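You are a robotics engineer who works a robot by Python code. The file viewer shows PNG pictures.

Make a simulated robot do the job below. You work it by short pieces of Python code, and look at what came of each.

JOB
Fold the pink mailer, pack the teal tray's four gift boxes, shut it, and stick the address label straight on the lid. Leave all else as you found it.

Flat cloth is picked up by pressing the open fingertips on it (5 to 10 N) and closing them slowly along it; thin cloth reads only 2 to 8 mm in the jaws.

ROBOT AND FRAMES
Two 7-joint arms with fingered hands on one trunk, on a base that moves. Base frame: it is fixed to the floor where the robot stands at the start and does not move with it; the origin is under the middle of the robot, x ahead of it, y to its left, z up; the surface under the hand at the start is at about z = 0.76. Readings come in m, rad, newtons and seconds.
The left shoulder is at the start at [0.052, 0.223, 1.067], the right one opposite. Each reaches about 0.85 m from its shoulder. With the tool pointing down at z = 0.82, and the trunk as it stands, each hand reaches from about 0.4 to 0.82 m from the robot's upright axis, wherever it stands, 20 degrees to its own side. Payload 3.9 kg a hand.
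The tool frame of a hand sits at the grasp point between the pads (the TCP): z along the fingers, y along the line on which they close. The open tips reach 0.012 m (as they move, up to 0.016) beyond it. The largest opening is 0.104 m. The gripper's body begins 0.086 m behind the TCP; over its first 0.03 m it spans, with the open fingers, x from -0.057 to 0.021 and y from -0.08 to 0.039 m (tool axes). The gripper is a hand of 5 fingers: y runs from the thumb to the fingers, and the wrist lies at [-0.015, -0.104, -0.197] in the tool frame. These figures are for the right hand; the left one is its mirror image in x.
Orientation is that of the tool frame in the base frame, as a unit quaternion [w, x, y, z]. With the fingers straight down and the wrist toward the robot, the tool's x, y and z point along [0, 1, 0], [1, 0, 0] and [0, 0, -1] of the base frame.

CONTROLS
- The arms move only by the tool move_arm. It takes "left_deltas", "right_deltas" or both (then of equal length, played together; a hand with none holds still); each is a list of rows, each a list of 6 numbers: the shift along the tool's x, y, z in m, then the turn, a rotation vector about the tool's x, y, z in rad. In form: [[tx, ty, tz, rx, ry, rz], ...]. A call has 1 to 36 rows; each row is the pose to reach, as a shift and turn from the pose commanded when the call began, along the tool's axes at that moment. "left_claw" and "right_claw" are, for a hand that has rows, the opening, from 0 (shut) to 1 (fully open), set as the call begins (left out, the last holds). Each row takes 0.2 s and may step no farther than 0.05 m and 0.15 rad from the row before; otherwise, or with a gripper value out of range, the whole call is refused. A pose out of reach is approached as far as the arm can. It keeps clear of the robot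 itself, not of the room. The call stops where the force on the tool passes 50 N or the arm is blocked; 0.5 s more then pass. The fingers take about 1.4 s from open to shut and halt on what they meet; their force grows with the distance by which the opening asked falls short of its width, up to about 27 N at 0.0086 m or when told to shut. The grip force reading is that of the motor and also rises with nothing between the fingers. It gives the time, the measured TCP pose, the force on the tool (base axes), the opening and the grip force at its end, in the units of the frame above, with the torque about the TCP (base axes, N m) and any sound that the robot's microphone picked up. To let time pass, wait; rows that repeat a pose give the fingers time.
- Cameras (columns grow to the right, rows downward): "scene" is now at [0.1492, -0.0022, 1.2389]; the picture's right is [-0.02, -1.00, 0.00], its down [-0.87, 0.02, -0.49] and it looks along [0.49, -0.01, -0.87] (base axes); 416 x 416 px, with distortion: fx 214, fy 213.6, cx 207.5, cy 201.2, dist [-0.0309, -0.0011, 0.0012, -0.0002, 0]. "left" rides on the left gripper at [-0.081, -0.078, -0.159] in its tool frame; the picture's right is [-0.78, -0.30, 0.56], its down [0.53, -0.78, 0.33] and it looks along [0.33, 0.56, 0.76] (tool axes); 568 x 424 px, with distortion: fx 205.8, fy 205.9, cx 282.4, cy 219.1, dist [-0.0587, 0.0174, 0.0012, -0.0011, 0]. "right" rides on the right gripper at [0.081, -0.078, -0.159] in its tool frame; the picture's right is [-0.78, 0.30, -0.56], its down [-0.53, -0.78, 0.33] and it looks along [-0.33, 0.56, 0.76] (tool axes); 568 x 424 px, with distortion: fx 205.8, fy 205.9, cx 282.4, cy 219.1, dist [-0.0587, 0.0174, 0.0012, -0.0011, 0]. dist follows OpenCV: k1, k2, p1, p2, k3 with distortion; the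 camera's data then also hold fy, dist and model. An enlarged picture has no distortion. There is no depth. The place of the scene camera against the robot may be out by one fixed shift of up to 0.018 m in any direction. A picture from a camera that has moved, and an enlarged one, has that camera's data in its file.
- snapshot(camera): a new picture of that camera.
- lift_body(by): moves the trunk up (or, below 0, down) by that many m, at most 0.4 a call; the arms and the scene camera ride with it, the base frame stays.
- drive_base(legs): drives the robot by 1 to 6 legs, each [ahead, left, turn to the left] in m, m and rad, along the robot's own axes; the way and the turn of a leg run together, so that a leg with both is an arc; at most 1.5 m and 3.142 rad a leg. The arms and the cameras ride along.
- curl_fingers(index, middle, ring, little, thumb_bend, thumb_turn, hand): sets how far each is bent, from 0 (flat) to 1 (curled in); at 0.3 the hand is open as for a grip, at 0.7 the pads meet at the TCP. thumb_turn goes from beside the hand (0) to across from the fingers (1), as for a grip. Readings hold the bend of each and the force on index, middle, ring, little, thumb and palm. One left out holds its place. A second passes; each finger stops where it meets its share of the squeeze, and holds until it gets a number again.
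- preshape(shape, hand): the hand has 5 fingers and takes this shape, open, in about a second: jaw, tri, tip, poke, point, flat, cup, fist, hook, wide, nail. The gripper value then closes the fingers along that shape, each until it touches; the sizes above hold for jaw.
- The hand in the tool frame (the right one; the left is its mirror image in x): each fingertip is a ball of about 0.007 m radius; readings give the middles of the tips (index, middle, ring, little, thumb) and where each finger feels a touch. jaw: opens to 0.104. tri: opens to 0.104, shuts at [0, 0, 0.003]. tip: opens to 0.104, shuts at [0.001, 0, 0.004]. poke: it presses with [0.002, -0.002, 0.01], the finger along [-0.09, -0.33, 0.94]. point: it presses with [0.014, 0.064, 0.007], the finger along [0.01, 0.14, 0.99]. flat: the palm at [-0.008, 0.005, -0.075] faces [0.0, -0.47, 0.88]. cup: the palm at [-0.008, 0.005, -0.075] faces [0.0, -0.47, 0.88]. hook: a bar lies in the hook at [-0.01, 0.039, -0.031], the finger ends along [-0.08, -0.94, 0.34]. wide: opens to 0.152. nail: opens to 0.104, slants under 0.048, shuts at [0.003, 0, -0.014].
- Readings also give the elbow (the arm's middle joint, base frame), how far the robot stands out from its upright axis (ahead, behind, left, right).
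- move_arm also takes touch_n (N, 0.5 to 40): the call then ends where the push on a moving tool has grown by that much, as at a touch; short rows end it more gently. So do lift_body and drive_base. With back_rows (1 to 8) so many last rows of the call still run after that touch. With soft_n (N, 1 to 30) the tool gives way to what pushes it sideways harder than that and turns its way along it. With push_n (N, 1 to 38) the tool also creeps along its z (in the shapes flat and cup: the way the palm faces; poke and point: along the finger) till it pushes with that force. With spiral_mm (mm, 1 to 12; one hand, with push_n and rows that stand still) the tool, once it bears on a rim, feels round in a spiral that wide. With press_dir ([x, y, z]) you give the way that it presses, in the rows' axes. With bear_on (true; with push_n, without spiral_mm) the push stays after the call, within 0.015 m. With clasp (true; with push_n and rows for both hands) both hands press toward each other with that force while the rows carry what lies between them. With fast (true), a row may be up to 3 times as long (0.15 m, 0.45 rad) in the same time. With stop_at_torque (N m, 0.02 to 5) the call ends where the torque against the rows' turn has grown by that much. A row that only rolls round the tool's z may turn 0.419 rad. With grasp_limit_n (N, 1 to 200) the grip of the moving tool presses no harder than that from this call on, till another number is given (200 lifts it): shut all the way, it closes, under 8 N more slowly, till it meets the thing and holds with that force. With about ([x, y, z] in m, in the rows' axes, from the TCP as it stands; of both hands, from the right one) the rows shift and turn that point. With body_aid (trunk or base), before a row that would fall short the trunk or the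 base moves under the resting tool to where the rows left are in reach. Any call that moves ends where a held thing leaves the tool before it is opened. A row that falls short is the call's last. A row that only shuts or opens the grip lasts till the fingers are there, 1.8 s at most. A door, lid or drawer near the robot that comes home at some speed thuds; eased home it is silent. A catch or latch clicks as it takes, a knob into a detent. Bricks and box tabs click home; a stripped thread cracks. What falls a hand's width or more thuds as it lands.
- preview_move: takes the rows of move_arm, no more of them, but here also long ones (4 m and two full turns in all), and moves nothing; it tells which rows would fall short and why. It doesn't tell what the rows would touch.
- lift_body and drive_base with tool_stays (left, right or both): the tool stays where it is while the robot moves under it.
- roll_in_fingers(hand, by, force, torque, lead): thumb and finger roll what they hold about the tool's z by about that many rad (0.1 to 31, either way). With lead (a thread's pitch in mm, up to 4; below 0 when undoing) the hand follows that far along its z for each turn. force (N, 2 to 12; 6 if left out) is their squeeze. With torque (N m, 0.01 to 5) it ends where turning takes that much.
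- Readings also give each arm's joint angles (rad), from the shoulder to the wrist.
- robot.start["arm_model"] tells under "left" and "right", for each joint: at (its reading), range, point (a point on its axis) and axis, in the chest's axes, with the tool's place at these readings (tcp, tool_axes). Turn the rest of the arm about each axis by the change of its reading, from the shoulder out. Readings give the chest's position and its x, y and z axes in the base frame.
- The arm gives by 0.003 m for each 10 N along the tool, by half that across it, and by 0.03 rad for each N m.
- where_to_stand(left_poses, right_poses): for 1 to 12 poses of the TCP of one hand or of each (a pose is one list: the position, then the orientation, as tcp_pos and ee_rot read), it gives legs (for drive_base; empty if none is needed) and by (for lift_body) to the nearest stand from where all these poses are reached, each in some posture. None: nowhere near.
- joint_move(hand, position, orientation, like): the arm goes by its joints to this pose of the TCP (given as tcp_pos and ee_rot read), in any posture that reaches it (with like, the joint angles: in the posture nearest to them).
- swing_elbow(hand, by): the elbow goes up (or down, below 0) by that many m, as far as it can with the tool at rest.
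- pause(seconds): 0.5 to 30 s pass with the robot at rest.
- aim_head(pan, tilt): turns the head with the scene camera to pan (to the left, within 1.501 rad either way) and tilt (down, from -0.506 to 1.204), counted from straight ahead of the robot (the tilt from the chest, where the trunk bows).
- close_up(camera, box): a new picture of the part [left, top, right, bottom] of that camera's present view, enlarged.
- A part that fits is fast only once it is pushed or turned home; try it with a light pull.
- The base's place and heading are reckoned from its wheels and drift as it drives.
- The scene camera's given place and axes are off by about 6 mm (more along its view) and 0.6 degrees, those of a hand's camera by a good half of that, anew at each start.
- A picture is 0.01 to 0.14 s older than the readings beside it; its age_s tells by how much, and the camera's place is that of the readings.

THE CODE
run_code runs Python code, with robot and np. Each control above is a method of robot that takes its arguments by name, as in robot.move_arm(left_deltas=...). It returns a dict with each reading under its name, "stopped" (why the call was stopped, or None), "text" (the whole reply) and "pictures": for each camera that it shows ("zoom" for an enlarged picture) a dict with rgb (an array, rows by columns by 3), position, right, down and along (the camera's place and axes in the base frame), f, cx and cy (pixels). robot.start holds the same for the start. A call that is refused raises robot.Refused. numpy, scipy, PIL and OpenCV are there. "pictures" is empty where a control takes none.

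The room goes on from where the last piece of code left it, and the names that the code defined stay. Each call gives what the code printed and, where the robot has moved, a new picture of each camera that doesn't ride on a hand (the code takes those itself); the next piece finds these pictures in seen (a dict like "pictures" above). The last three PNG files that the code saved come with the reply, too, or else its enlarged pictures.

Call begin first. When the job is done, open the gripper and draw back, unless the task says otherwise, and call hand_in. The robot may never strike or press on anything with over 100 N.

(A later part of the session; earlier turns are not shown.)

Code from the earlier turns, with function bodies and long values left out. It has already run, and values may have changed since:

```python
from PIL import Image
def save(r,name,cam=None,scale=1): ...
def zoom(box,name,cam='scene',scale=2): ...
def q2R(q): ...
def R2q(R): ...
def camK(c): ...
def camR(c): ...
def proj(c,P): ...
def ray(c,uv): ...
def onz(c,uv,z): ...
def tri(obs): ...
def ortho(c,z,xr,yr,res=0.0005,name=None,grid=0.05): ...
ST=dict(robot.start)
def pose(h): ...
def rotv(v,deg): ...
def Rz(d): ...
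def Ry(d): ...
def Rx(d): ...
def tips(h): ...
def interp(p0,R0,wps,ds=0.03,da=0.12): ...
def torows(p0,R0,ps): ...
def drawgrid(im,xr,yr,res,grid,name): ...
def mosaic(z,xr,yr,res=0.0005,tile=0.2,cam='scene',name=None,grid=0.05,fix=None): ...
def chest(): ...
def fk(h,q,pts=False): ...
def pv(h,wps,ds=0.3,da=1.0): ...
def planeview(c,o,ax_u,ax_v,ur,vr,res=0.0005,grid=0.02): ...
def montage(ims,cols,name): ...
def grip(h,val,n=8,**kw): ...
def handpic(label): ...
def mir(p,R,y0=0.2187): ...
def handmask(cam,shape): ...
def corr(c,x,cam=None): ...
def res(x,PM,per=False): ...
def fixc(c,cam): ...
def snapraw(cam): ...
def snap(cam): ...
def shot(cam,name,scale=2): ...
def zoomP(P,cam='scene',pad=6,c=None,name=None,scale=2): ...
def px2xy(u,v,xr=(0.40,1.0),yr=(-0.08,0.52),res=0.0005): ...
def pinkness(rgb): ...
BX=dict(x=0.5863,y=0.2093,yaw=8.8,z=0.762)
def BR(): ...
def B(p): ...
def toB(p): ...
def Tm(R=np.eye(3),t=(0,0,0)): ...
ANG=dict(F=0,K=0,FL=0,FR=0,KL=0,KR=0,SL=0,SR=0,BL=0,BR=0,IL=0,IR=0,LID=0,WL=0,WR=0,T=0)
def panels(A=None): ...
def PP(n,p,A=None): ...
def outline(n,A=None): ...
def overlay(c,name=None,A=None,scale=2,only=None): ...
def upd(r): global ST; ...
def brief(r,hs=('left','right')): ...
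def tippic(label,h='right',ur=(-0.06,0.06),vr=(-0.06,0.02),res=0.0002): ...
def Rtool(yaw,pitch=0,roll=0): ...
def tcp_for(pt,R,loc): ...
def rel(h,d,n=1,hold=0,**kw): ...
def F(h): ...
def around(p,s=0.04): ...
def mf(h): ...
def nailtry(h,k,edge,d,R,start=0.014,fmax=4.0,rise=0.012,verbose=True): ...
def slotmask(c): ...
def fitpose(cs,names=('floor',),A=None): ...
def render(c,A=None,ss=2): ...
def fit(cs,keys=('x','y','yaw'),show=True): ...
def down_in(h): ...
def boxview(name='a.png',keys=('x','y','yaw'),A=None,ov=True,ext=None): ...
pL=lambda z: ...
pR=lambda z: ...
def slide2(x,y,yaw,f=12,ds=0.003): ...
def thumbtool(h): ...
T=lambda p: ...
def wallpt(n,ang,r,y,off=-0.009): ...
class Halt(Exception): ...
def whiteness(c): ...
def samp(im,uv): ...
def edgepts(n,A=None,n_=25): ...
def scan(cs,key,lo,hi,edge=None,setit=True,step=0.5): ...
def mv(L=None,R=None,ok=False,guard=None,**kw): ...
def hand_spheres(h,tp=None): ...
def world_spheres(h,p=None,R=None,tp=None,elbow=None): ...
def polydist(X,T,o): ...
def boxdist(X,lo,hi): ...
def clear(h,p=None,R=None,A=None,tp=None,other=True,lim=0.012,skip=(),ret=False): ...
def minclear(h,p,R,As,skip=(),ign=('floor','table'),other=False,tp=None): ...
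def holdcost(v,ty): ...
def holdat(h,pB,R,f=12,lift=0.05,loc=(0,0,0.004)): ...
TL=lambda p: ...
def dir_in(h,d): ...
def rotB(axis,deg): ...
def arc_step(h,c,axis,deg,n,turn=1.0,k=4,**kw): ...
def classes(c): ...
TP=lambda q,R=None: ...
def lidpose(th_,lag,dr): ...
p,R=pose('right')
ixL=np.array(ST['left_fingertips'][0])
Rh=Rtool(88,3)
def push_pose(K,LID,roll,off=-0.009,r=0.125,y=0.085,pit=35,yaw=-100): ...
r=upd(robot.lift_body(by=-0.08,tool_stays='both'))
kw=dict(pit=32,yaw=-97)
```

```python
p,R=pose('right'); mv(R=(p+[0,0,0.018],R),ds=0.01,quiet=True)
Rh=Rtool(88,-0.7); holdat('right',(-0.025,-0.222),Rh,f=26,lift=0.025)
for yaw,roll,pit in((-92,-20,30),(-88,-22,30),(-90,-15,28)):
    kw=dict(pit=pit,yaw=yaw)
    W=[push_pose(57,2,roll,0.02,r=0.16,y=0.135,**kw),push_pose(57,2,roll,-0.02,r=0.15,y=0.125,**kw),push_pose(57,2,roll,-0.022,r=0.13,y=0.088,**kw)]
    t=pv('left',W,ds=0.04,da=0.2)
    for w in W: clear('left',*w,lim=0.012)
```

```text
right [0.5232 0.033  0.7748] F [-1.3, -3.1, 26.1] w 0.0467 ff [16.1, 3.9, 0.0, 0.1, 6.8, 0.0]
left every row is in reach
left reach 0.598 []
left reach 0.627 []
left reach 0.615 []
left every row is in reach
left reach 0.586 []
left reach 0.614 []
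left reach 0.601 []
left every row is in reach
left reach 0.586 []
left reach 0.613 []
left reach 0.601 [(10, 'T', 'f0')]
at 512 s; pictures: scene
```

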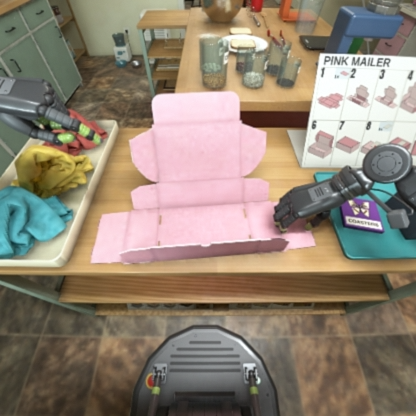

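```python
kw=dict(pit=30,yaw=-92); roll=-20
c=zoomP(B([[-0.1,0.25,0],[0.25,0.25,0.25],[-0.1,-0.2,0],[0.25,-0.2,0.25]])); fit(c,('x','y','yaw','K','LID'))
K0,L0_=ANG['K'],ANG['LID']
mv(L=[push_pose(K0,L0_,roll,0.06,r=0.17,y=0.16,**kw),push_pose(K0,L0_,roll,0.02,r=0.16,y=0.135,**kw)],ds=0.02,da=0.1)
mv(L=[push_pose(K0,L0_,roll,-0.02,r=0.15,y=0.125,**kw),push_pose(K0,L0_,roll,-0.022,r=0.125,y=0.085,**kw)],ds=0.005,guard=4)
for K,LID,roll,y in((60,6,-20,0.085),(68,14,-15,0.08),(80,16,-8,0.07),(92,16,0,0.06),(102,16,5,0.055),(112,16,10,0.05)):
    mv(L=push_pose(K,LID,roll,r=0.12,y=y,**kw),ds=0.008,da=0.05,guard=5,hold=2,quiet=True); print(K,toB(tips('left')[0]),mf('left')@BR(),ST['left_finger forces'],F('right'))
ANG.update(K=112,LID=16)
c=zoomP(B([[-0.1,0.25,0],[0.0,0.25,0.28],[-0.1,-0.25,0],[0.0,-0.25,0.28]])); overlay(c,'a.png'); cl=snap('left'); overlay(cl,'b.png',scale=1.6); cr=snap('right'); overlay(cr,'c.png',scale=1.6)
```

```text
fit {'x': 0.5278, 'y': 0.2557, 'yaw': 4.7651, 'K': 54.8179, 'LID': 2.7266} cost 353
  left [0.6972 0.4606 0.9309] F [0.4, 0.0, 0.2] w 0.0 ff [0.0, 0.1, 0.0, 0.0, 0.0, 0.0]
  left [0.7184 0.4086 0.8772] F [0.1, 0.3, 0.1] w 0.0 ff [0.1, 0.1, 0.0, 0.0, 0.0, 0.0]
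60 [0.1652 0.0857 0.1654] [ 0.4675 -0.049  -0.23  ] [0.1, 0.0, 0.1, 0.0, 0.0, 0.0] [-1.8 -3.1 25.3]
68 [0.1237 0.0797 0.182 ] [0.3206 0.1138 0.07  ] [0.4, 0.0, 0.1, 0.1, 0.0, 0.1] [-1.9 -2.1 25.6]
80 [0.0812 0.0723 0.1873] [0.8903 0.6884 0.22  ] [0.1, 0.0, 0.1, 0.1, 1.0, 0.0] [-1.1 -2.5 26.8]
92 [0.0423 0.062  0.1881] [0.5797 3.223  1.78  ] [0.3, 0.1, 0.0, 0.1, 4.4, 0.0] [-0.1 -3.1 26.1]
102 [0.0101 0.0557 0.178 ] [-0.0215  4.9188  2.64  ] [0.3, 0.0, 0.0, 0.0, 5.5, 0.0] [-1.  -4.6 26.5]
112 [-0.0228  0.0513  0.1684] [-1.2363  8.2813  4.42  ] [0.0, 0.0, 0.0, 0.0, 10.5, 0.1] [ 1.8 -6.7 24.9]
at 533 s; pictures: scene, a.png, b.png, c.png
```

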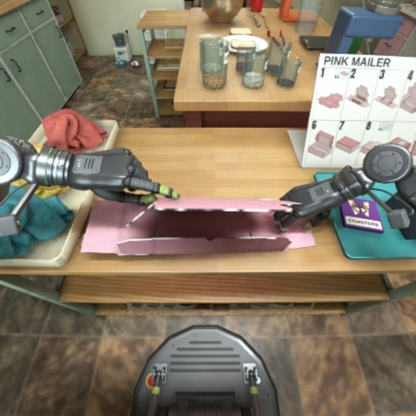

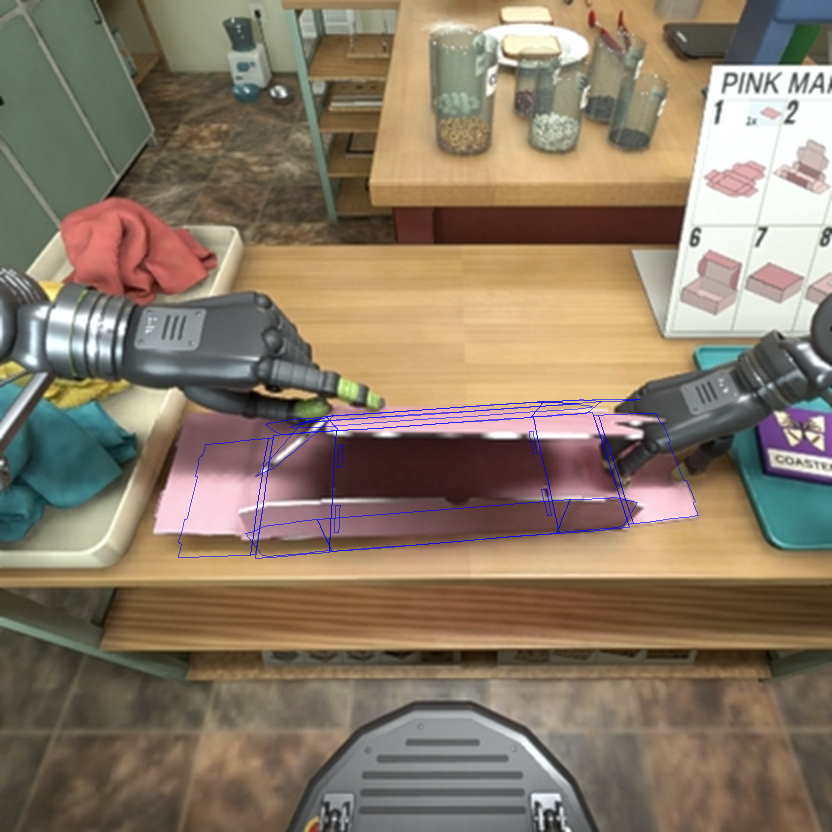

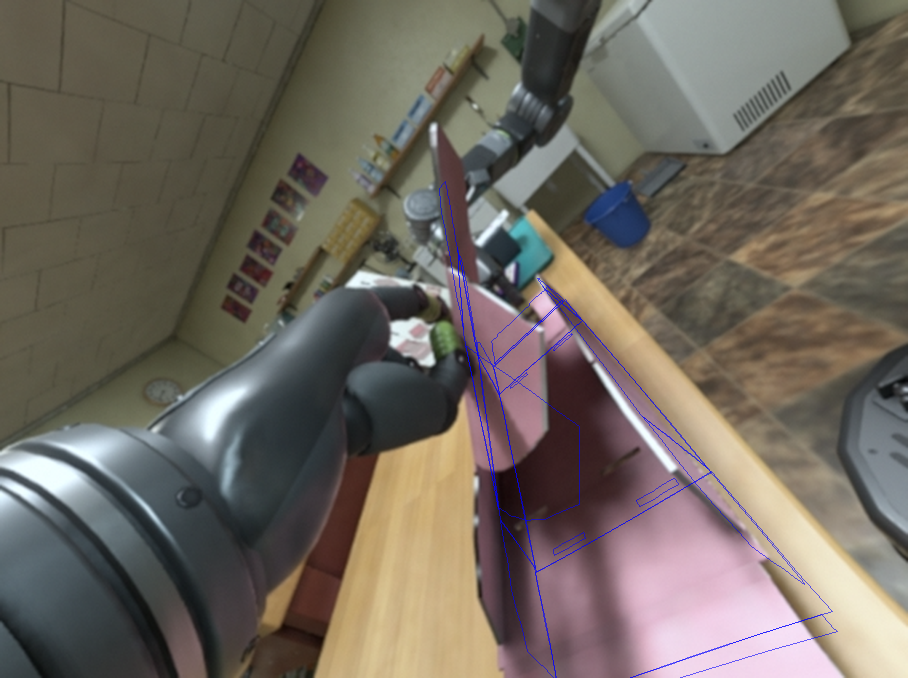

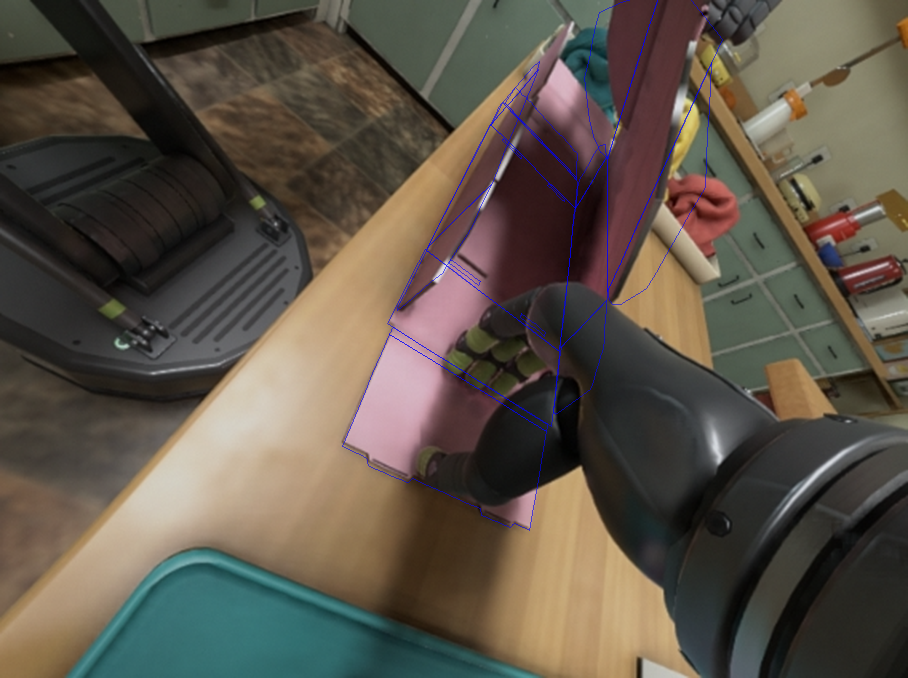

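```python
ey=BR()[:,1]; ex=BR()[:,0]
for i in range(8):
    rel('left',ey*0.006,2,hold=2); f=mf('left')@BR(); print(toB(tips('left')[0]),f,ST['left_finger forces'])
    if f[1]<0.7: break
c=zoomP(B([[-0.1,0.25,0],[0.0,0.25,0.28],[-0.1,-0.25,0],[0.0,-0.25,0.28]])); overlay(c,'a.png'); cl=snap('left'); overlay(cl,'b.png',scale=1.6)
```

```text
[-0.0214  0.0548  0.1658] [-0.6102  5.3191  2.61  ] [0.0, 0.1, 0.1, 0.1, 4.1, 0.1]
[-0.0215  0.0601  0.1638] [ 0.5631  0.9766 -0.05  ] [0.0, 0.1, 0.0, 0.1, 0.6, 0.0]
[-0.0217  0.0654  0.1648] [ 0.5041 -0.2126  0.44  ] [0.3, 0.0, 0.1, 0.1, 0.2, 0.1]
at 538 s; pictures: scene, a.png, b.png
```

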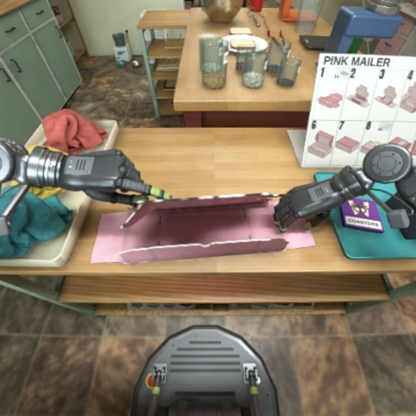

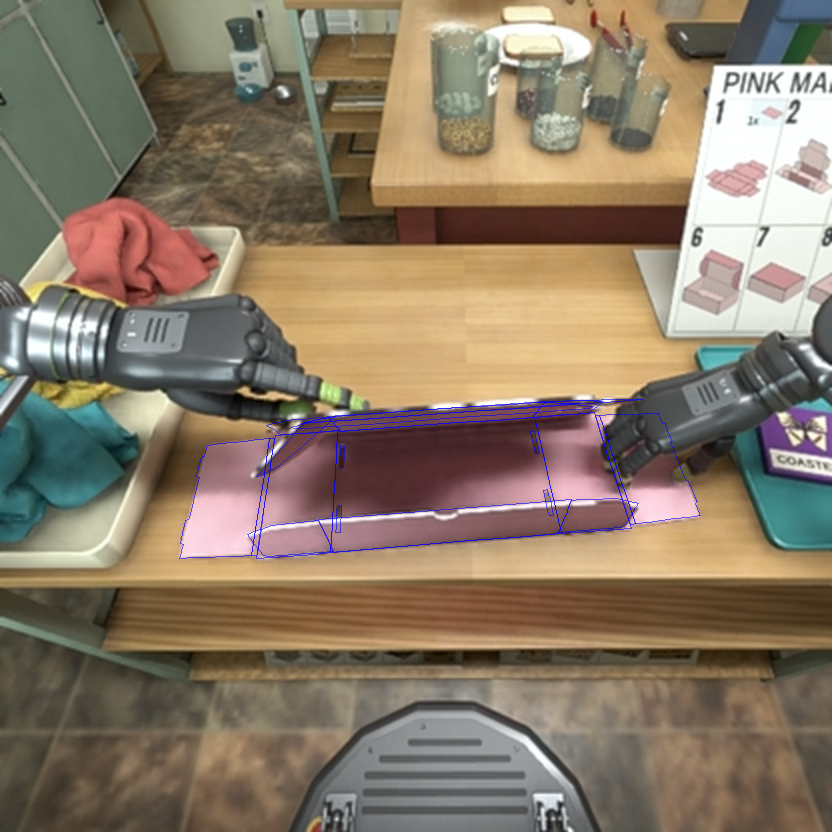

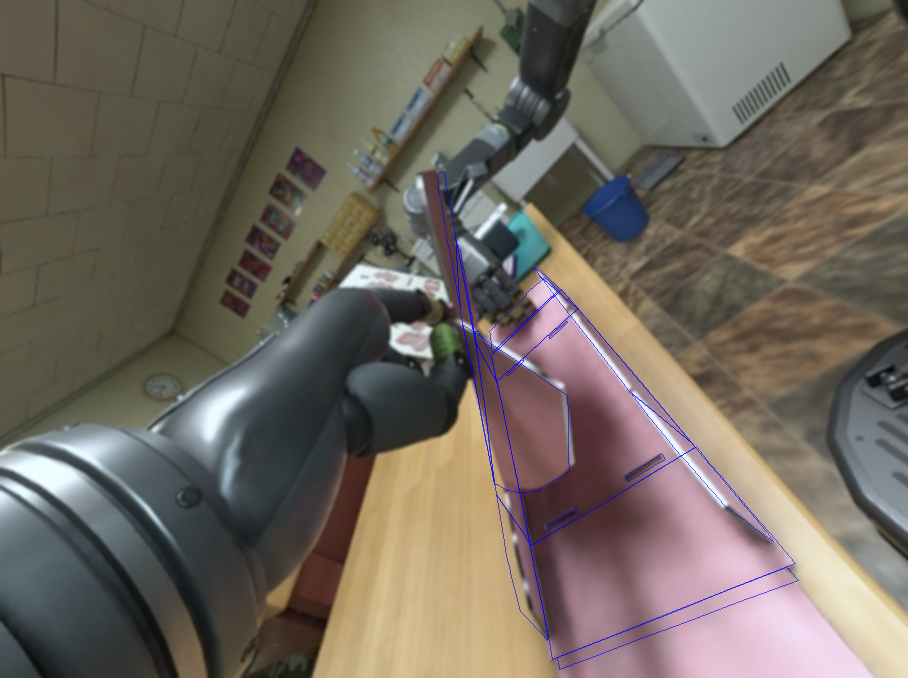

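```python
for K,LID,roll in((118,12,12),(125,12,16),(130,12,19)):
    mv(L=push_pose(K,LID,roll,r=0.118,y=0.067,**kw),ds=0.006,da=0.05,guard=4,hold=3,quiet=True); print(K,toB(tips('left')[0]),mf('left')@BR(),ST['left_finger forces'],F('right'))
ANG.update(K=130,LID=10)
cl=zoomP(B([[0.08,0.2,0],[0.0,0.2,0.08],[-0.1,0.05,0],[-0.12,0.05,0.2]]),'left'); scan(cl,'K',110,150,edge='KL'); scan(cl,'LID',-5,30,edge='T'); overlay(cl,'b.png',scale=1.6)
c=zoomP(B([[-0.1,0.25,0],[0.0,0.25,0.2],[-0.1,-0.25,0],[0.0,-0.25,0.2]])); overlay(c,'a.png')
```

```text
118 [-0.03    0.0689  0.1587] [ 0.6967 -0.1885  0.63  ] [0.3, 0.0, 0.0, 0.0, 0.7, 0.1] [ 0.  -2.5 26.3]
125 [-0.0478  0.0662  0.1436] [ 0.5307 -0.1345  0.58  ] [0.2, 0.0, 0.1, 0.1, 0.6, 0.1] [ 0.2 -1.7 25.9]
130 [-0.0605  0.0646  0.134 ] [ 0.8961 -0.0847  0.51  ] [0.1, 0.0, 0.0, 0.0, 1.0, 0.0] [-0.1 -3.6 25.5]
K [(np.float64(133.5), 109)]
LID [(np.float64(16.8), 78)]
at 542 s; pictures: scene, b.png, a.png
```

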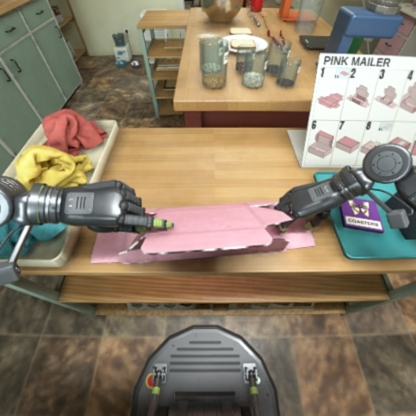

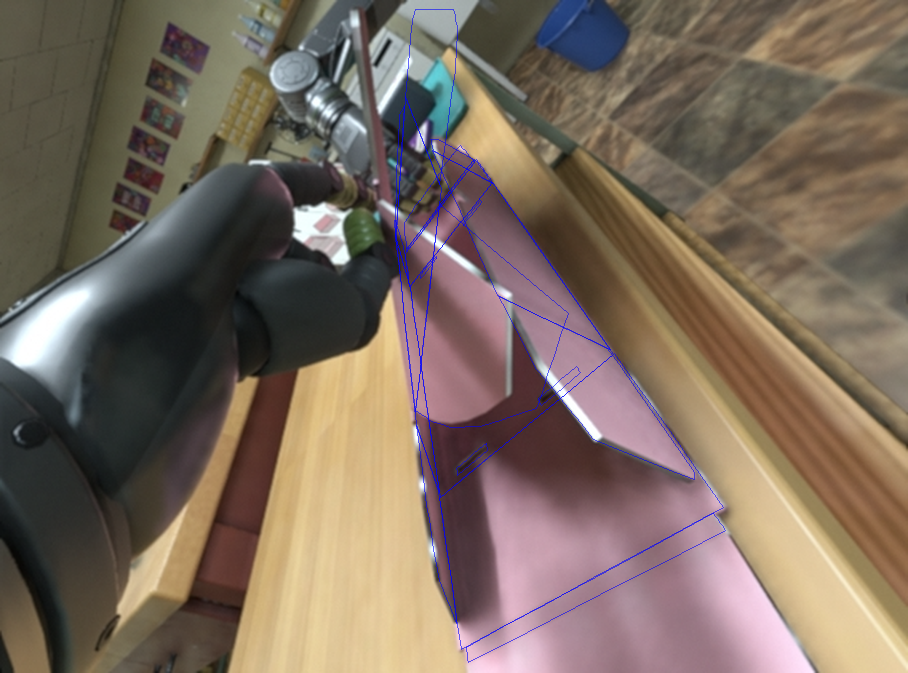

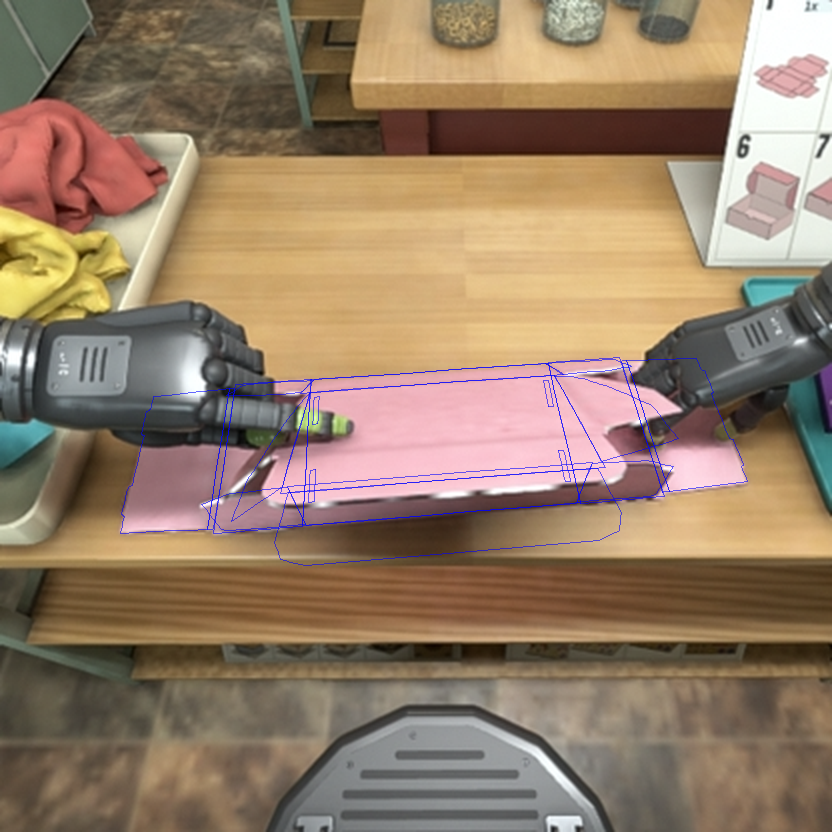

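```python
mv(L=[push_pose(K,LID,roll,r=0.118,y=0.069,**kw) for K,LID,roll in((120,10,14),(105,6,6),(92,2,0),(80,0,-5))],ds=0.008,da=0.06,guard=5,hold=2)
mv(L=[push_pose(80,0,-5,r=0.14,y=0.16,**kw)],ds=0.015,hold=2)
mv(L=(B([-0.02,0.22,0.2]),Rtool(-80,10)),ds=0.02,hold=2)
ANG.update(K=92,LID=3)
c=zoomP(B([[-0.1,0.25,0],[0.07,0.25,0.29],[-0.1,-0.25,0],[0.07,-0.25,0.29]])); cl=snap('left')
fit(c,('x','y','yaw')); scan([c,cl],'K',70,110,edge='KL'); scan([c],'K',70,110,edge='KR',setit=False); scan(c,'LID',-15,25,edge='T'); overlay(c,'a.png'); overlay(cl,'b.png',scale=1.6)
```

```text
left [0.645  0.3892 0.9113] F [-0.1, 0.2, -0.4] w 0.0961 ff [0.0, 0.1, 0.0, 0.1, 0.1, 0.2]
  left [0.642  0.481  0.9345] F [0.4, 0.0, 0.6] w 0.0961 ff [0.0, 0.0, 0.0, 0.0, 0.0, 0.0]
  left [0.4868 0.4728 0.9616] F [-0.1, -0.2, 0.1] w 0.0961 ff [0.0, 0.0, 0.0, 0.0, 0.0, 0.1]
fit {'x': 0.5288, 'y': 0.2562, 'yaw': 4.982} cost 4557
K [(np.float64(108.2), 5), (np.float64(105.8), 75)]
K [(np.float64(106.2), 146)]
LID [(np.float64(-0.8), 127)]
at 555 s; pictures: scene, a.png, b.png
```

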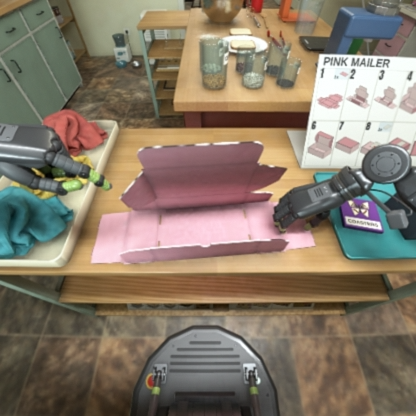

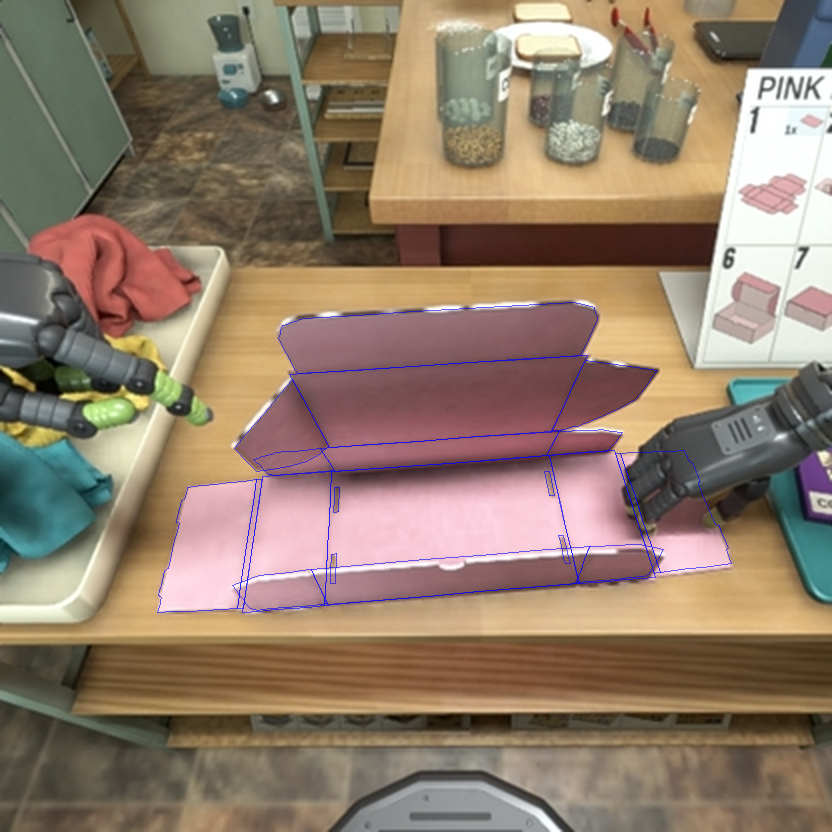

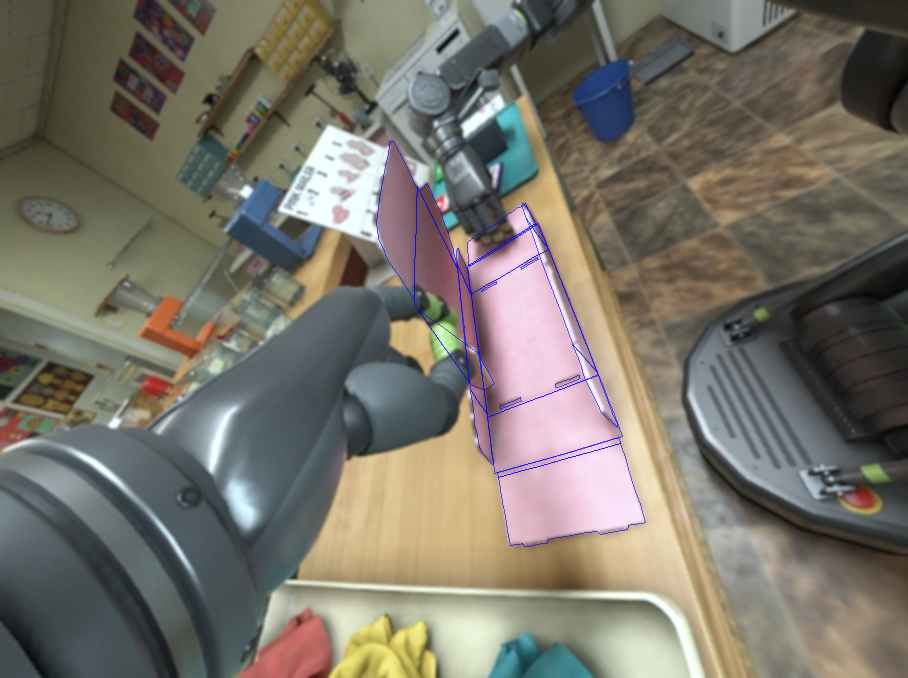

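```python
ANG.update(K=106,LID=0)
def front_pose(K,LID,off=0.007,r=0.145,y=0.03,roll=15,pit=35,yaw=-50):
    R=rotB([0,-1,0],roll)@Rtool(yaw,pit); return (tcp_for(PP('LID',[r,y,off],{'K':K,'LID':LID}),R,ixL),R)
W=[front_pose(106,0,0.04),front_pose(106,0,0.012),front_pose(95,-5),front_pose(86,-7),front_pose(78,-8)]
for w,(K,L) in zip(W,((106,0),(106,0),(95,-5),(86,-7),(78,-8))): clear('left',*w,A={'K':K,'LID':L},lim=0.02)
pv('left',W,ds=0.04,da=0.2)
```

```text
left reach 0.187 []
left reach 0.209 [(5, 'T', 'tip0'), (7, 'LID', 'tip0')]
left reach 0.262 [(0, 'T', 'tip0'), (3, 'LID', 'tip0'), (12, 'WL', 'f2')]
left reach 0.300 [(0, 'T', 'tip0'), (2, 'LID', 'tip0'), (8, 'WL', 'f2')]
left reach 0.332 [(0, 'T', 'tip0'), (2, 'LID', 'tip0'), (5, 'WL', 'f2')]
left left hand would fall short: row 3, 4, 5, 6 (row 3: joint 4 at its end (1 is at the shoulder); short by 0.028 m and 0.157 rad; another posture of the arm reaches the last pose; with body_aid the robot looks for a place from which the rows are in reach)
at 555 s; pictures: scene
```

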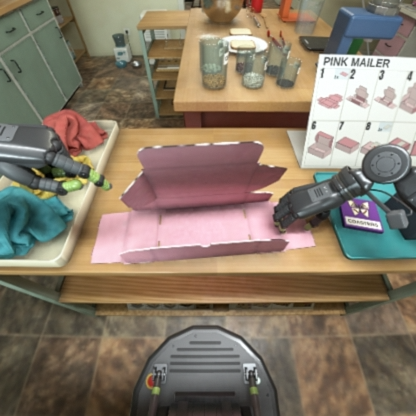

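```python
kf=dict(r=0.185,y=0.08,roll=5,pit=25,yaw=-78)
S_=((106,0,0.035),(106,0,0.012),(95,-7,0.007),(86,-9,0.007),(78,-10,0.007))
W=[front_pose(K,L,o,**kf) for K,L,o in S_]
for w,(K,L,o) in zip(W,S_): clear('left',*w,A={'K':K,'LID':L},lim=0.02)
t=pv('left',W,ds=0.04,da=0.2)
if 'every row' in t:
    mv(L=[(W[0][0]+ey*0.06,W[0][1]),W[0]],ds=0.015)
    for w in W[1:]:
        mv(L=w,ds=0.006,guard=4,hold=2,quiet=True); print(toB(tips('left')[0]),mf('left')@BR(),ST['left_finger forces'])
    cl=snap('left'); scan([cl],'K',60,110,edge='KL')
    mv(L=[W[3],W[2],W[1],(W[1][0]+ey*0.08,W[1][1])],ds=0.01,hold=2)
    c=zoomP(B([[-0.1,0.25,0],[0.07,0.25,0.29],[-0.1,-0.25,0],[0.07,-0.25,0.29]])); cl=snap('left')
    scan([cl],'K',70,110,edge='KL'); scan([c],'K',70,110,edge='KR',setit=False); scan(c,'LID',-15,25,edge='T'); fit(c); overlay(c,'a.png')
```

```text
left reach 0.294 []
left reach 0.317 [(0, 'T', 'f0')]
left reach 0.392 [(0, 'T', 'tip0')]
left reach 0.437 [(0, 'T', 'tip0')]
left reach 0.473 [(0, 'T', 'tip0')]
left every row is in reach
  left [0.4911 0.3909 0.9716] F [0.2, 0.2, -0.4] w 0.0961 ff [0.0, 0.0, 0.0, 0.0, 0.1, 0.0]
[-0.0106  0.0805  0.2415] [ 0.4318 -0.4592 -0.47  ] [0.0, 0.1, 0.0, 0.1, 0.0, 0.1]
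[0.0663 0.08   0.2547] [-0.2693  0.3648 -0.06  ] [0.1, 0.0, 0.0, 0.0, 0.0, 0.0]
[0.1104 0.0786 0.2509] [ 0.0069 -0.1512 -0.18  ] [0.1, 0.0, 0.0, 0.1, 0.0, 0.1]
[0.1492 0.0801 0.2428] [-0.155   0.5254 -0.25  ] [0.1, 0.0, 0.0, 0.0, 0.0, 0.0]
K [(np.float64(108.5), 23)]
  left [0.5052 0.4731 0.9785] F [0.3, 0.8, 0.8] w 0.0961 ff [0.0, 0.0, 0.1, 0.0, 0.0, 0.0]
K [(np.float64(106.8), 11)]
K [(np.float64(88.5), 80)]
LID [(np.float64(-12.8), 29)]
fit {'x': 0.5518, 'y': 0.2554, 'yaw': 10.6563} cost 5539
at 572 s; pictures: scene, a.png
```

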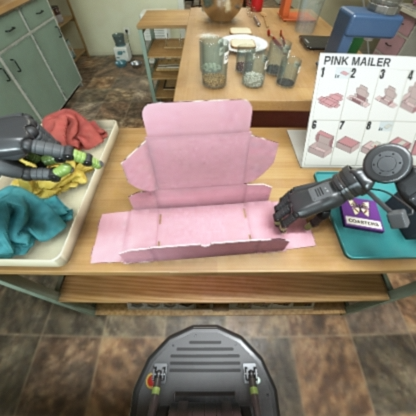

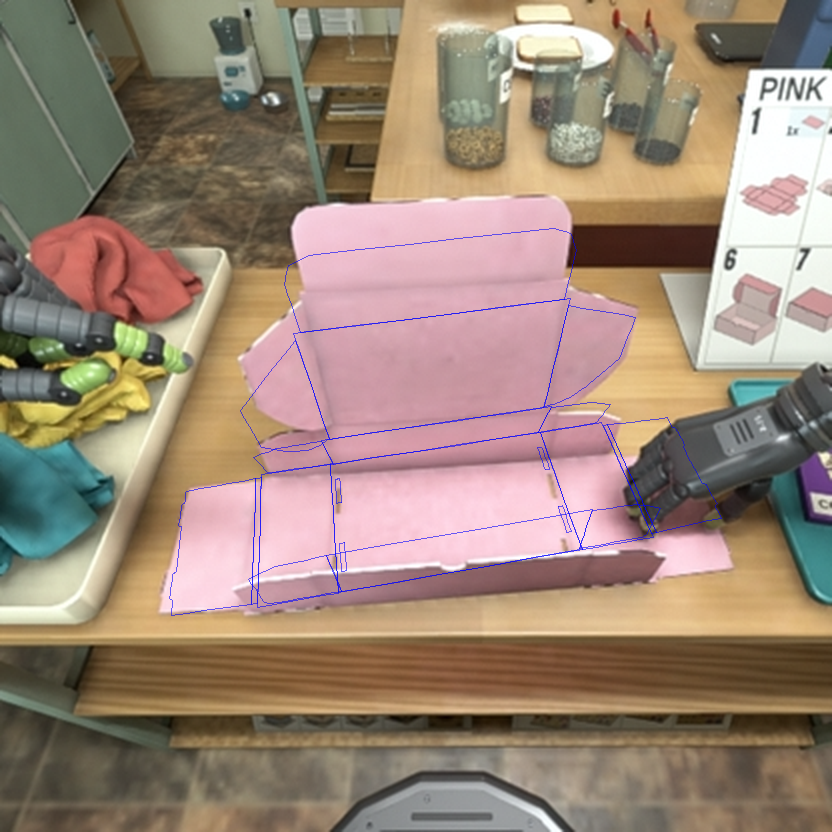

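```python
BX.update(x=0.5288,y=0.2562,yaw=4.98); ANG.update(K=88.5,LID=-3)
def scan(cs,key,lo,hi,edge=None,setit=True,step=0.5,minq=45):
    if isinstance(cs,dict): cs=[cs]
    out=[]
    for c in cs:
        w=whiteness(c); S=[]; As=np.arange(lo,hi,step)
        for a in As:
            v,ok=samp(w,proj(c,edgepts(edge or key,{key:a}))); S.append(np.mean(np.sort(v[ok])[len(v[ok])//3:]) if ok.sum()>8 else np.nan)
        S=np.array(S)
        if np.isnan(S).all(): out.append((0.0,0)); continue
        med=np.nanmedian(S); S=np.nan_to_num(S,nan=med); k=S.argmax(); m=(S>=S[k]-0.25*(S[k]-med))&(abs(As-As[k])<5); out.append((round(float(As[m].mean()),1),round(float(S[k]-med))))
    print(key,out); g=[o for o in out if o[1]>=minq]
    if setit and g: ANG[key]=float(np.average([o[0] for o in g],weights=[o[1] for o in g]))
fit(c,('x','y','yaw','LID','WL','T')); scan([c,cl],'K',70,100,edge='KR'); scan(c,'F',80,105); overlay(c,'a.png'); overlay(cl,'b.png',scale=1.6)
```

```text
fit {'x': 0.5294, 'y': 0.2568, 'yaw': 4.7584, 'LID': -8.4131, 'WL': 46.2287, 'T': 3.0795} cost 241
K [(88.8, 80), (87.5, 16)]
F [(90.8, 65)]
at 572 s; pictures: a.png, b.png
```

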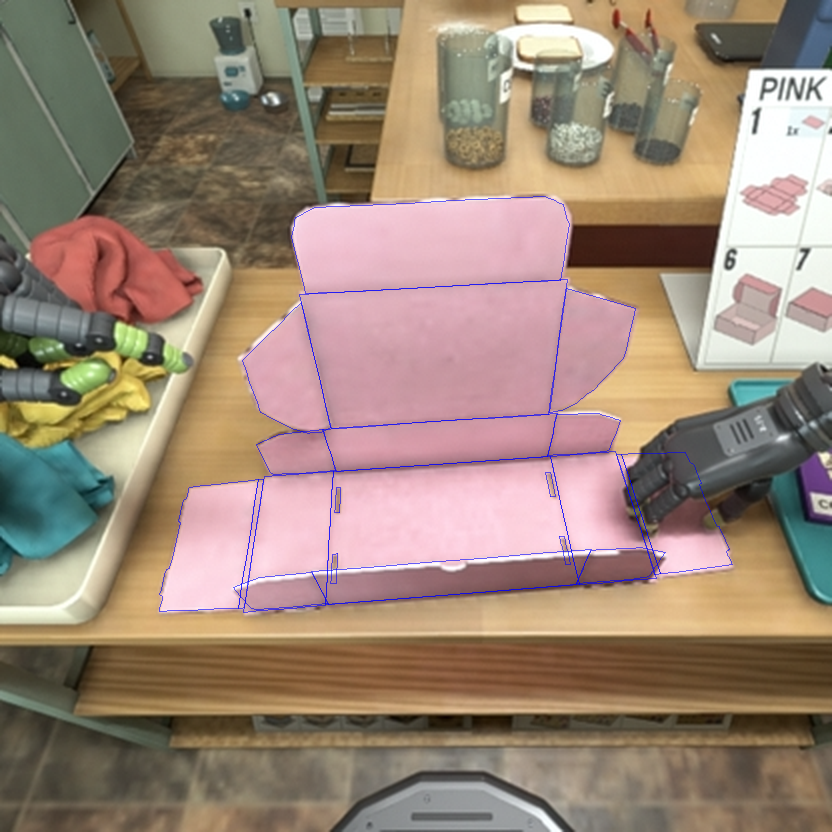

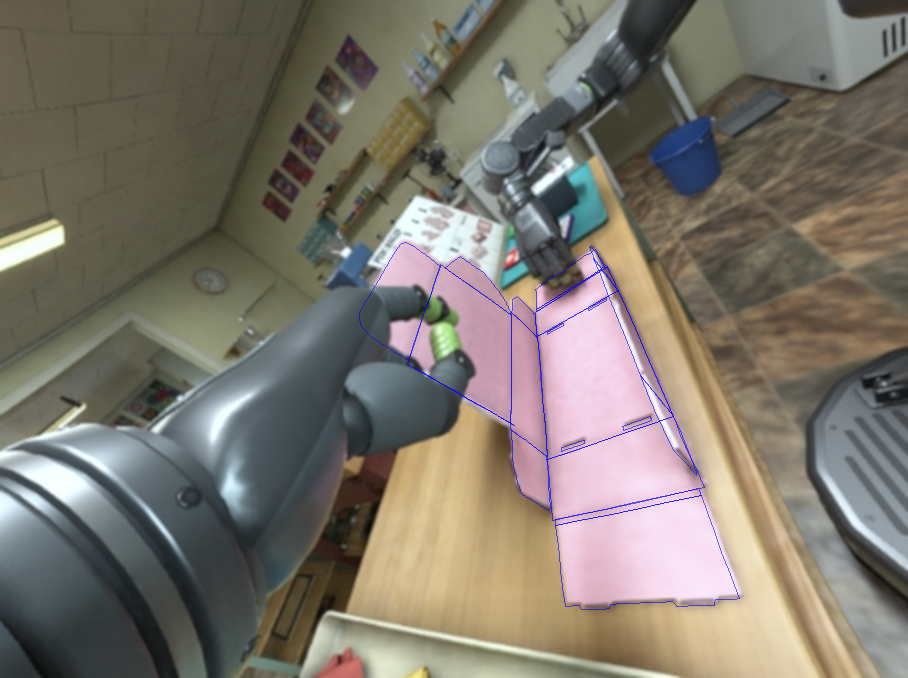

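```python
p,R=pose('right'); mv(R=(p+[0,0,0.06],R),ds=0.015)
r=upd(robot.lift_body(by=0.08)); r=upd(robot.drive_base(legs=[[-0.05,0,0]])); brief(r); print(ST['robot x, y, heading'],ST['chest position'],ST['stands out'])
upd(robot.aim_head(pan=0.0,tilt=0.85))
FULL=[[-0.1,0.27,0],[0.1,0.2,0.28],[-0.1,-0.27,0],[0.1,-0.2,0.28]]
c=boxview(ext=FULL)
def ear_pose(h,n,a,yaw,pit=10,roll=0,e=0.052,ht=0.04,off=-0.009):
    s={'FL':1,'KR':1,'FR':-1,'KL':-1}[n]; R=Rtool(yaw,pit,roll)
    return (tcp_for(PP(n,[e,s*ht,off],{n:a}),R,np.array(ST[h+'_fingertips'][0])),R)
for a in(0,45,90,128):
    print('FL',a,end=' '); clear('left',*ear_pose('left','FL',a,-80,5),A={'FL':a},lim=0.015,skip=('tip0',))
for a in(0,20,40,60,90,128):
    print('KL',a,end=' '); clear('left',*ear_pose('left','KL',a,-25,5,e=0.057),A={'KL':a,'FL':90},lim=0.015,skip=('tip0',))
```

```text
right [0.5244 0.0328 0.822 ] F [-0.4, 0.3, 0.0] w 0.0468 ff [0.1, 0.0, 0.0, 0.1, 0.1, 0.1]
  left [0.4569 0.4728 1.0561] F [0.8, 0.3, 0.0] w 0.0961 ff [0.1, 0.0, 0.0, 0.1, 0.0, 0.1]
  right [0.475  0.0325 0.8999] F [0.1, -0.2, -0.4] w 0.0468 ff [0.0, 0.1, 0.0, 0.1, 0.0, 0.1]
[0.0651, 0.2561, 0.0] [0.0502, 0.2557, 1.1478] [0.487, 0.387, 0.587, 0.552]
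fit {'x': 0.5295, 'y': 0.2563, 'yaw': 4.6858} cost 272
FL 0 left reach 0.387 [(-2, 'FL', 'f0')]
FL 45 left reach 0.420 [(-2, 'FL', 'f0')]
FL 90 left reach 0.434 [(-1, 'FL', 'f0')]
FL 128 left reach 0.427 [(0, 'FL', 'f0'), (7, 'WL', 'palm')]
KL 0 left reach 0.387 [(0, 'KL', 'f0')]
KL 20 left reach 0.368 [(0, 'KL', 'f0')]
KL 40 left reach 0.351 [(0, 'KL', 'f0')]
KL 60 left reach 0.338 [(0, 'KL', 'f0')]
KL 90 left reach 0.328 [(0, 'KL', 'f0'), (7, 'FL', 'th')]
KL 128 left reach 0.339 [(0, 'KL', 'f0'), (12, 'FL', 'tip4')]
at 578 s; pictures: scene, a.png
```

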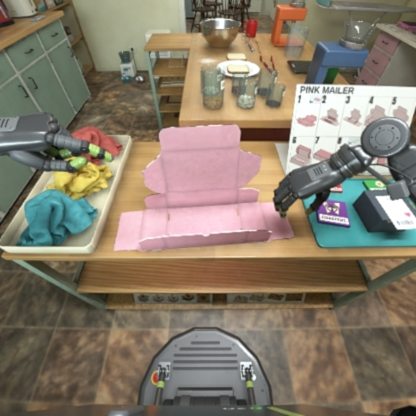

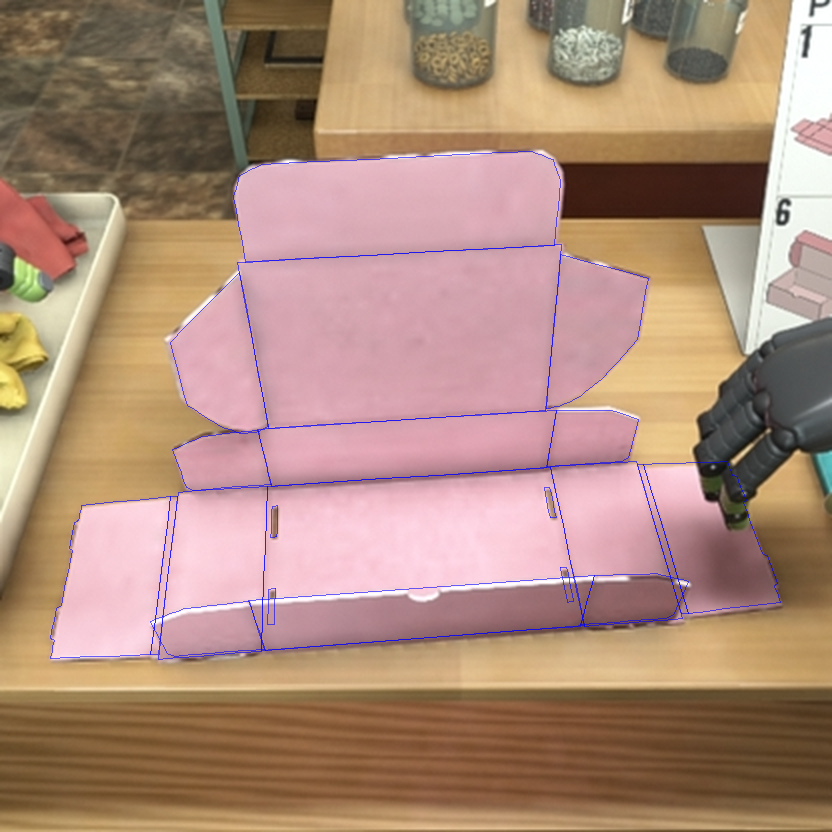

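```python
grip('right',0.15,6)
Rh=Rtool(75,0); hp=(-0.015,-0.05)
clear('right',tcp_for(B([hp[0],hp[1],0.007]),Rh,(0,0,0.004)),Rh,lim=0.02,other=False)
holdat('right',hp,Rh,f=15,lift=0.11)
def fold_ear(h,n,yaw,amax=125,pit=5,e=0.055,a0=0,ht=0.04):
    key='L' if h=='left' else 'R'; E=lambda a,**k:ear_pose(h,n,a,yaw,pit,**{**dict(e=e,ht=ht),**k})
    for a in np.linspace(a0,amax,5):
        o,re=clear(h,*E(a),A={n:a},lim=0.006,skip=('tip0','f0'),ret=True)
        if o: print('close',a,o)
    st=E(a0,off=-0.02); out=E(a0,off=-0.02,e=0.085)
    p,R=pose(h); hi=out[0]+[0,0,0.06]
    mv(**{key:[(np.r_[hi[:2],max(p[2],hi[2])],out[1]),(hi,out[1]),out]},ds=0.02,da=0.1,quiet=True)
    mv(**{key:[st]},ds=0.005,guard=4,quiet=True)
    for aa in np.array_split(np.linspace(a0,amax,int((amax-a0)/10)+2),3):
        mv(**{key:[E(a) for a in aa]},ds=0.006,guard=6,hold=2,quiet=True); print(n,round(aa[-1]),mf(h)@BR(),ST[h+'_finger forces'])
    ANG[n]=amax; cs=[snap('left'),snap('right'),zoomP(B([[-0.08,0.19,0],[0.08,0.19,0.07],[-0.08,-0.19,0],[0.08,-0.19,0.07]]))]; scan(cs,n,amax-25,amax+25)
    mv(**{key:[E(a) for a in np.linspace(amax-10,78,5)]+[E(78,off=-0.02,ht=0.1)]},ds=0.008,guard=6,quiet=True)
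    ANG[n]=90
fold_ear('left','KL',-25,e=0.056)
c=zoomP(B([[-0.08,0.19,0],[0.08,0.19,0.07],[-0.08,-0.19,0],[0.08,-0.19,0.07]])); cr=snap('right'); scan([c,cr,snap('left')],'KL',60,120); overlay(c,'a.png'); overlay(cr,'b.png',scale=1.6)
```

```text
right reach 0.466 [(0, 'floor', 'tip1'), (2, 'table', 'tip1')]
  right [0.5184 0.2044 0.7744] F [-2.2, -1.7, 13.4] w 0.0163 ff [0.6, 0.0, 0.0, 0.0, 13.4, 0.1]
stopped in row 2 (right hand): the held thing left the tool; the commanded pose is now the measured one
  left [0.555  0.4693 0.795 ] F [0.5, 0.3, -0.4] w 0.0961 ff [0.0, 0.0, 0.0, 0.0, 0.0, 0.0]
  right [0.5191 0.2071 0.775 ] F [-1.0, 2.3, 15.6] w 0.0156 ff [10.4, 0.4, 0.0, 0.0, 4.5, 0.0]
Traceback (most recent call last):
  File "code77", line 20, in <module>
    fold_ear('left','KL',-25,e=0.056)
    ~~~~~~~~^^^^^^^^^^^^^^^^^^^^^^^^^
  File "code77", line 16, in fold_ear
    mv(**{key:[E(a) for a in aa]},ds=0.006,guard=6,hold=2,quiet=True); print(n,round(aa[-1]),mf(h)@BR(),ST[h+'_finger forces'])
    ~~^^^^^^^^^^^^^^^^^^^^^^^^^^^^^^^^^^^^^^^^^^^^^^^^^^^^^^^^^^^^^^^
  File "code49", line 7, in mv
    if s and (guard or 'as much as was asked' not in s): brief(r); raise Halt(s)
                                                                   ^^^^^^^^^^^^^
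Halt: stopped in row 2 (right hand): the held thing left the tool; the commanded pose is now the measured one
at 596 s; pictures: scene
```

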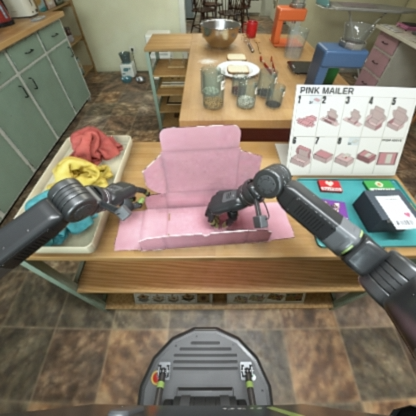

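```python
def press(h,f,n=6):
    r=upd(robot.move_arm(**{h+'_deltas':[[0]*6]*n},push_n=f,bear_on=True,press_dir=down_in(h))); brief(r,[h])
press('right',15)
def sweep_ear(h,n,yaw,a0,amax,pit=5,e=0.055,ht=0.04):
    key='L' if h=='left' else 'R'; E=lambda a,**k:ear_pose(h,n,a,yaw,pit,**{**dict(e=e,ht=ht),**k})
    for aa in np.array_split(np.linspace(a0,amax,int((amax-a0)/10)+2),3):
        mv(**{key:[E(a) for a in aa]},ds=0.006,guard=6,hold=2,quiet=True); print(n,round(aa[-1]),mf(h)@BR(),ST[h+'_finger forces'])
    ANG[n]=amax; cs=[snap('left'),snap('right'),zoomP(B([[-0.08,0.19,0],[0.08,0.19,0.07],[-0.08,-0.19,0],[0.08,-0.19,0.07]]))]; scan(cs,n,amax-25,amax+25)
    mv(**{key:[E(a) for a in np.linspace(amax-10,78,5)]+[E(78,off=-0.02,ht=0.1)]},ds=0.008,guard=6,quiet=True)
    ANG[n]=90
sweep_ear('left','KL',-25,0,125,e=0.056)
c=zoomP(B([[-0.08,0.19,0],[0.08,0.19,0.07],[-0.08,-0.19,0],[0.08,-0.19,0.07]])); cr=snap('right'); scan([c,cr,snap('left')],'KL',60,120); overlay(c,'a.png'); overlay(cr,'b.png',scale=1.6)
```

```text
right [0.5206 0.208  0.7754] F [0.0, 2.6, 14.2] w 0.0179 ff [2.9, 0.1, 0.1, 0.0, 11.5, 0.1]
KL 38 [2.7895 1.8383 0.41  ] [3.9, 0.1, 0.0, 0.0, 0.0, 0.0]
stopped in row 5 (left hand): the force on the tool changed by as much as was asked; the commanded pose now lies on the row's line, as far along as the tool got
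  left [0.5004 0.4522 0.7981] F [3.5, 2.7, 1.3] w 0.0961 ff [4.3, 0.0, 0.0, 0.0, 0.1, 0.0]
  right [0.5189 0.2048 0.7762] F [-3.7, -4.2, 17.2] w 0.0155 ff [1.6, 0.0, 0.0, 0.0, 15.2, 0.1]
Traceback (most recent call last):
  File "code78", line 12, in <module>
    sweep_ear('left','KL',-25,0,125,e=0.056)
    ~~~~~~~~~^^^^^^^^^^^^^^^^^^^^^^^^^^^^^^^
  File "code78", line 8, in sweep_ear
    mv(**{key:[E(a) for a in aa]},ds=0.006,guard=6,hold=2,quiet=True); print(n,round(aa[-1]),mf(h)@BR(),ST[h+'_finger forces'])
    ~~^^^^^^^^^^^^^^^^^^^^^^^^^^^^^^^^^^^^^^^^^^^^^^^^^^^^^^^^^^^^^^^
  File "code49", line 7, in mv
    if s and (guard or 'as much as was asked' not in s): brief(r); raise Halt(s)
                                                                   ^^^^^^^^^^^^^
Halt: stopped in row 5 (left hand): the force on the tool changed by as much as was asked; the commanded pose now lies on the row's line, as far along as the tool got
at 602 s; pictures: scene
```

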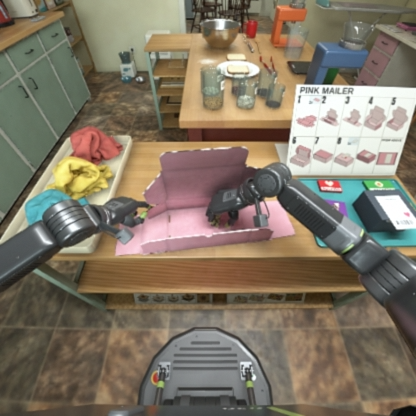

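```python
print(toB(tips('left')[0]))
def big(c,name,s=1.8): Image.fromarray(c['rgb']).resize((int(c['rgb'].shape[1]*s),int(c['rgb'].shape[0]*s)),Image.LANCZOS).save(name)
PK_=B([[0.0,0.2,0],[0.09,0.2,0.0],[0.0,0.09,0],[0.09,0.09,0.09],[0.0,0.2,0.09]])
big(zoomP(PK_,'right'),'a.png'); big(zoomP(PK_,'left'),'b.png'); big(zoomP(B(FULL)),'c.png',2)
```

```text
[0.0361 0.1583 0.0422]
at 602 s; pictures: a.png, b.png, c.png
```

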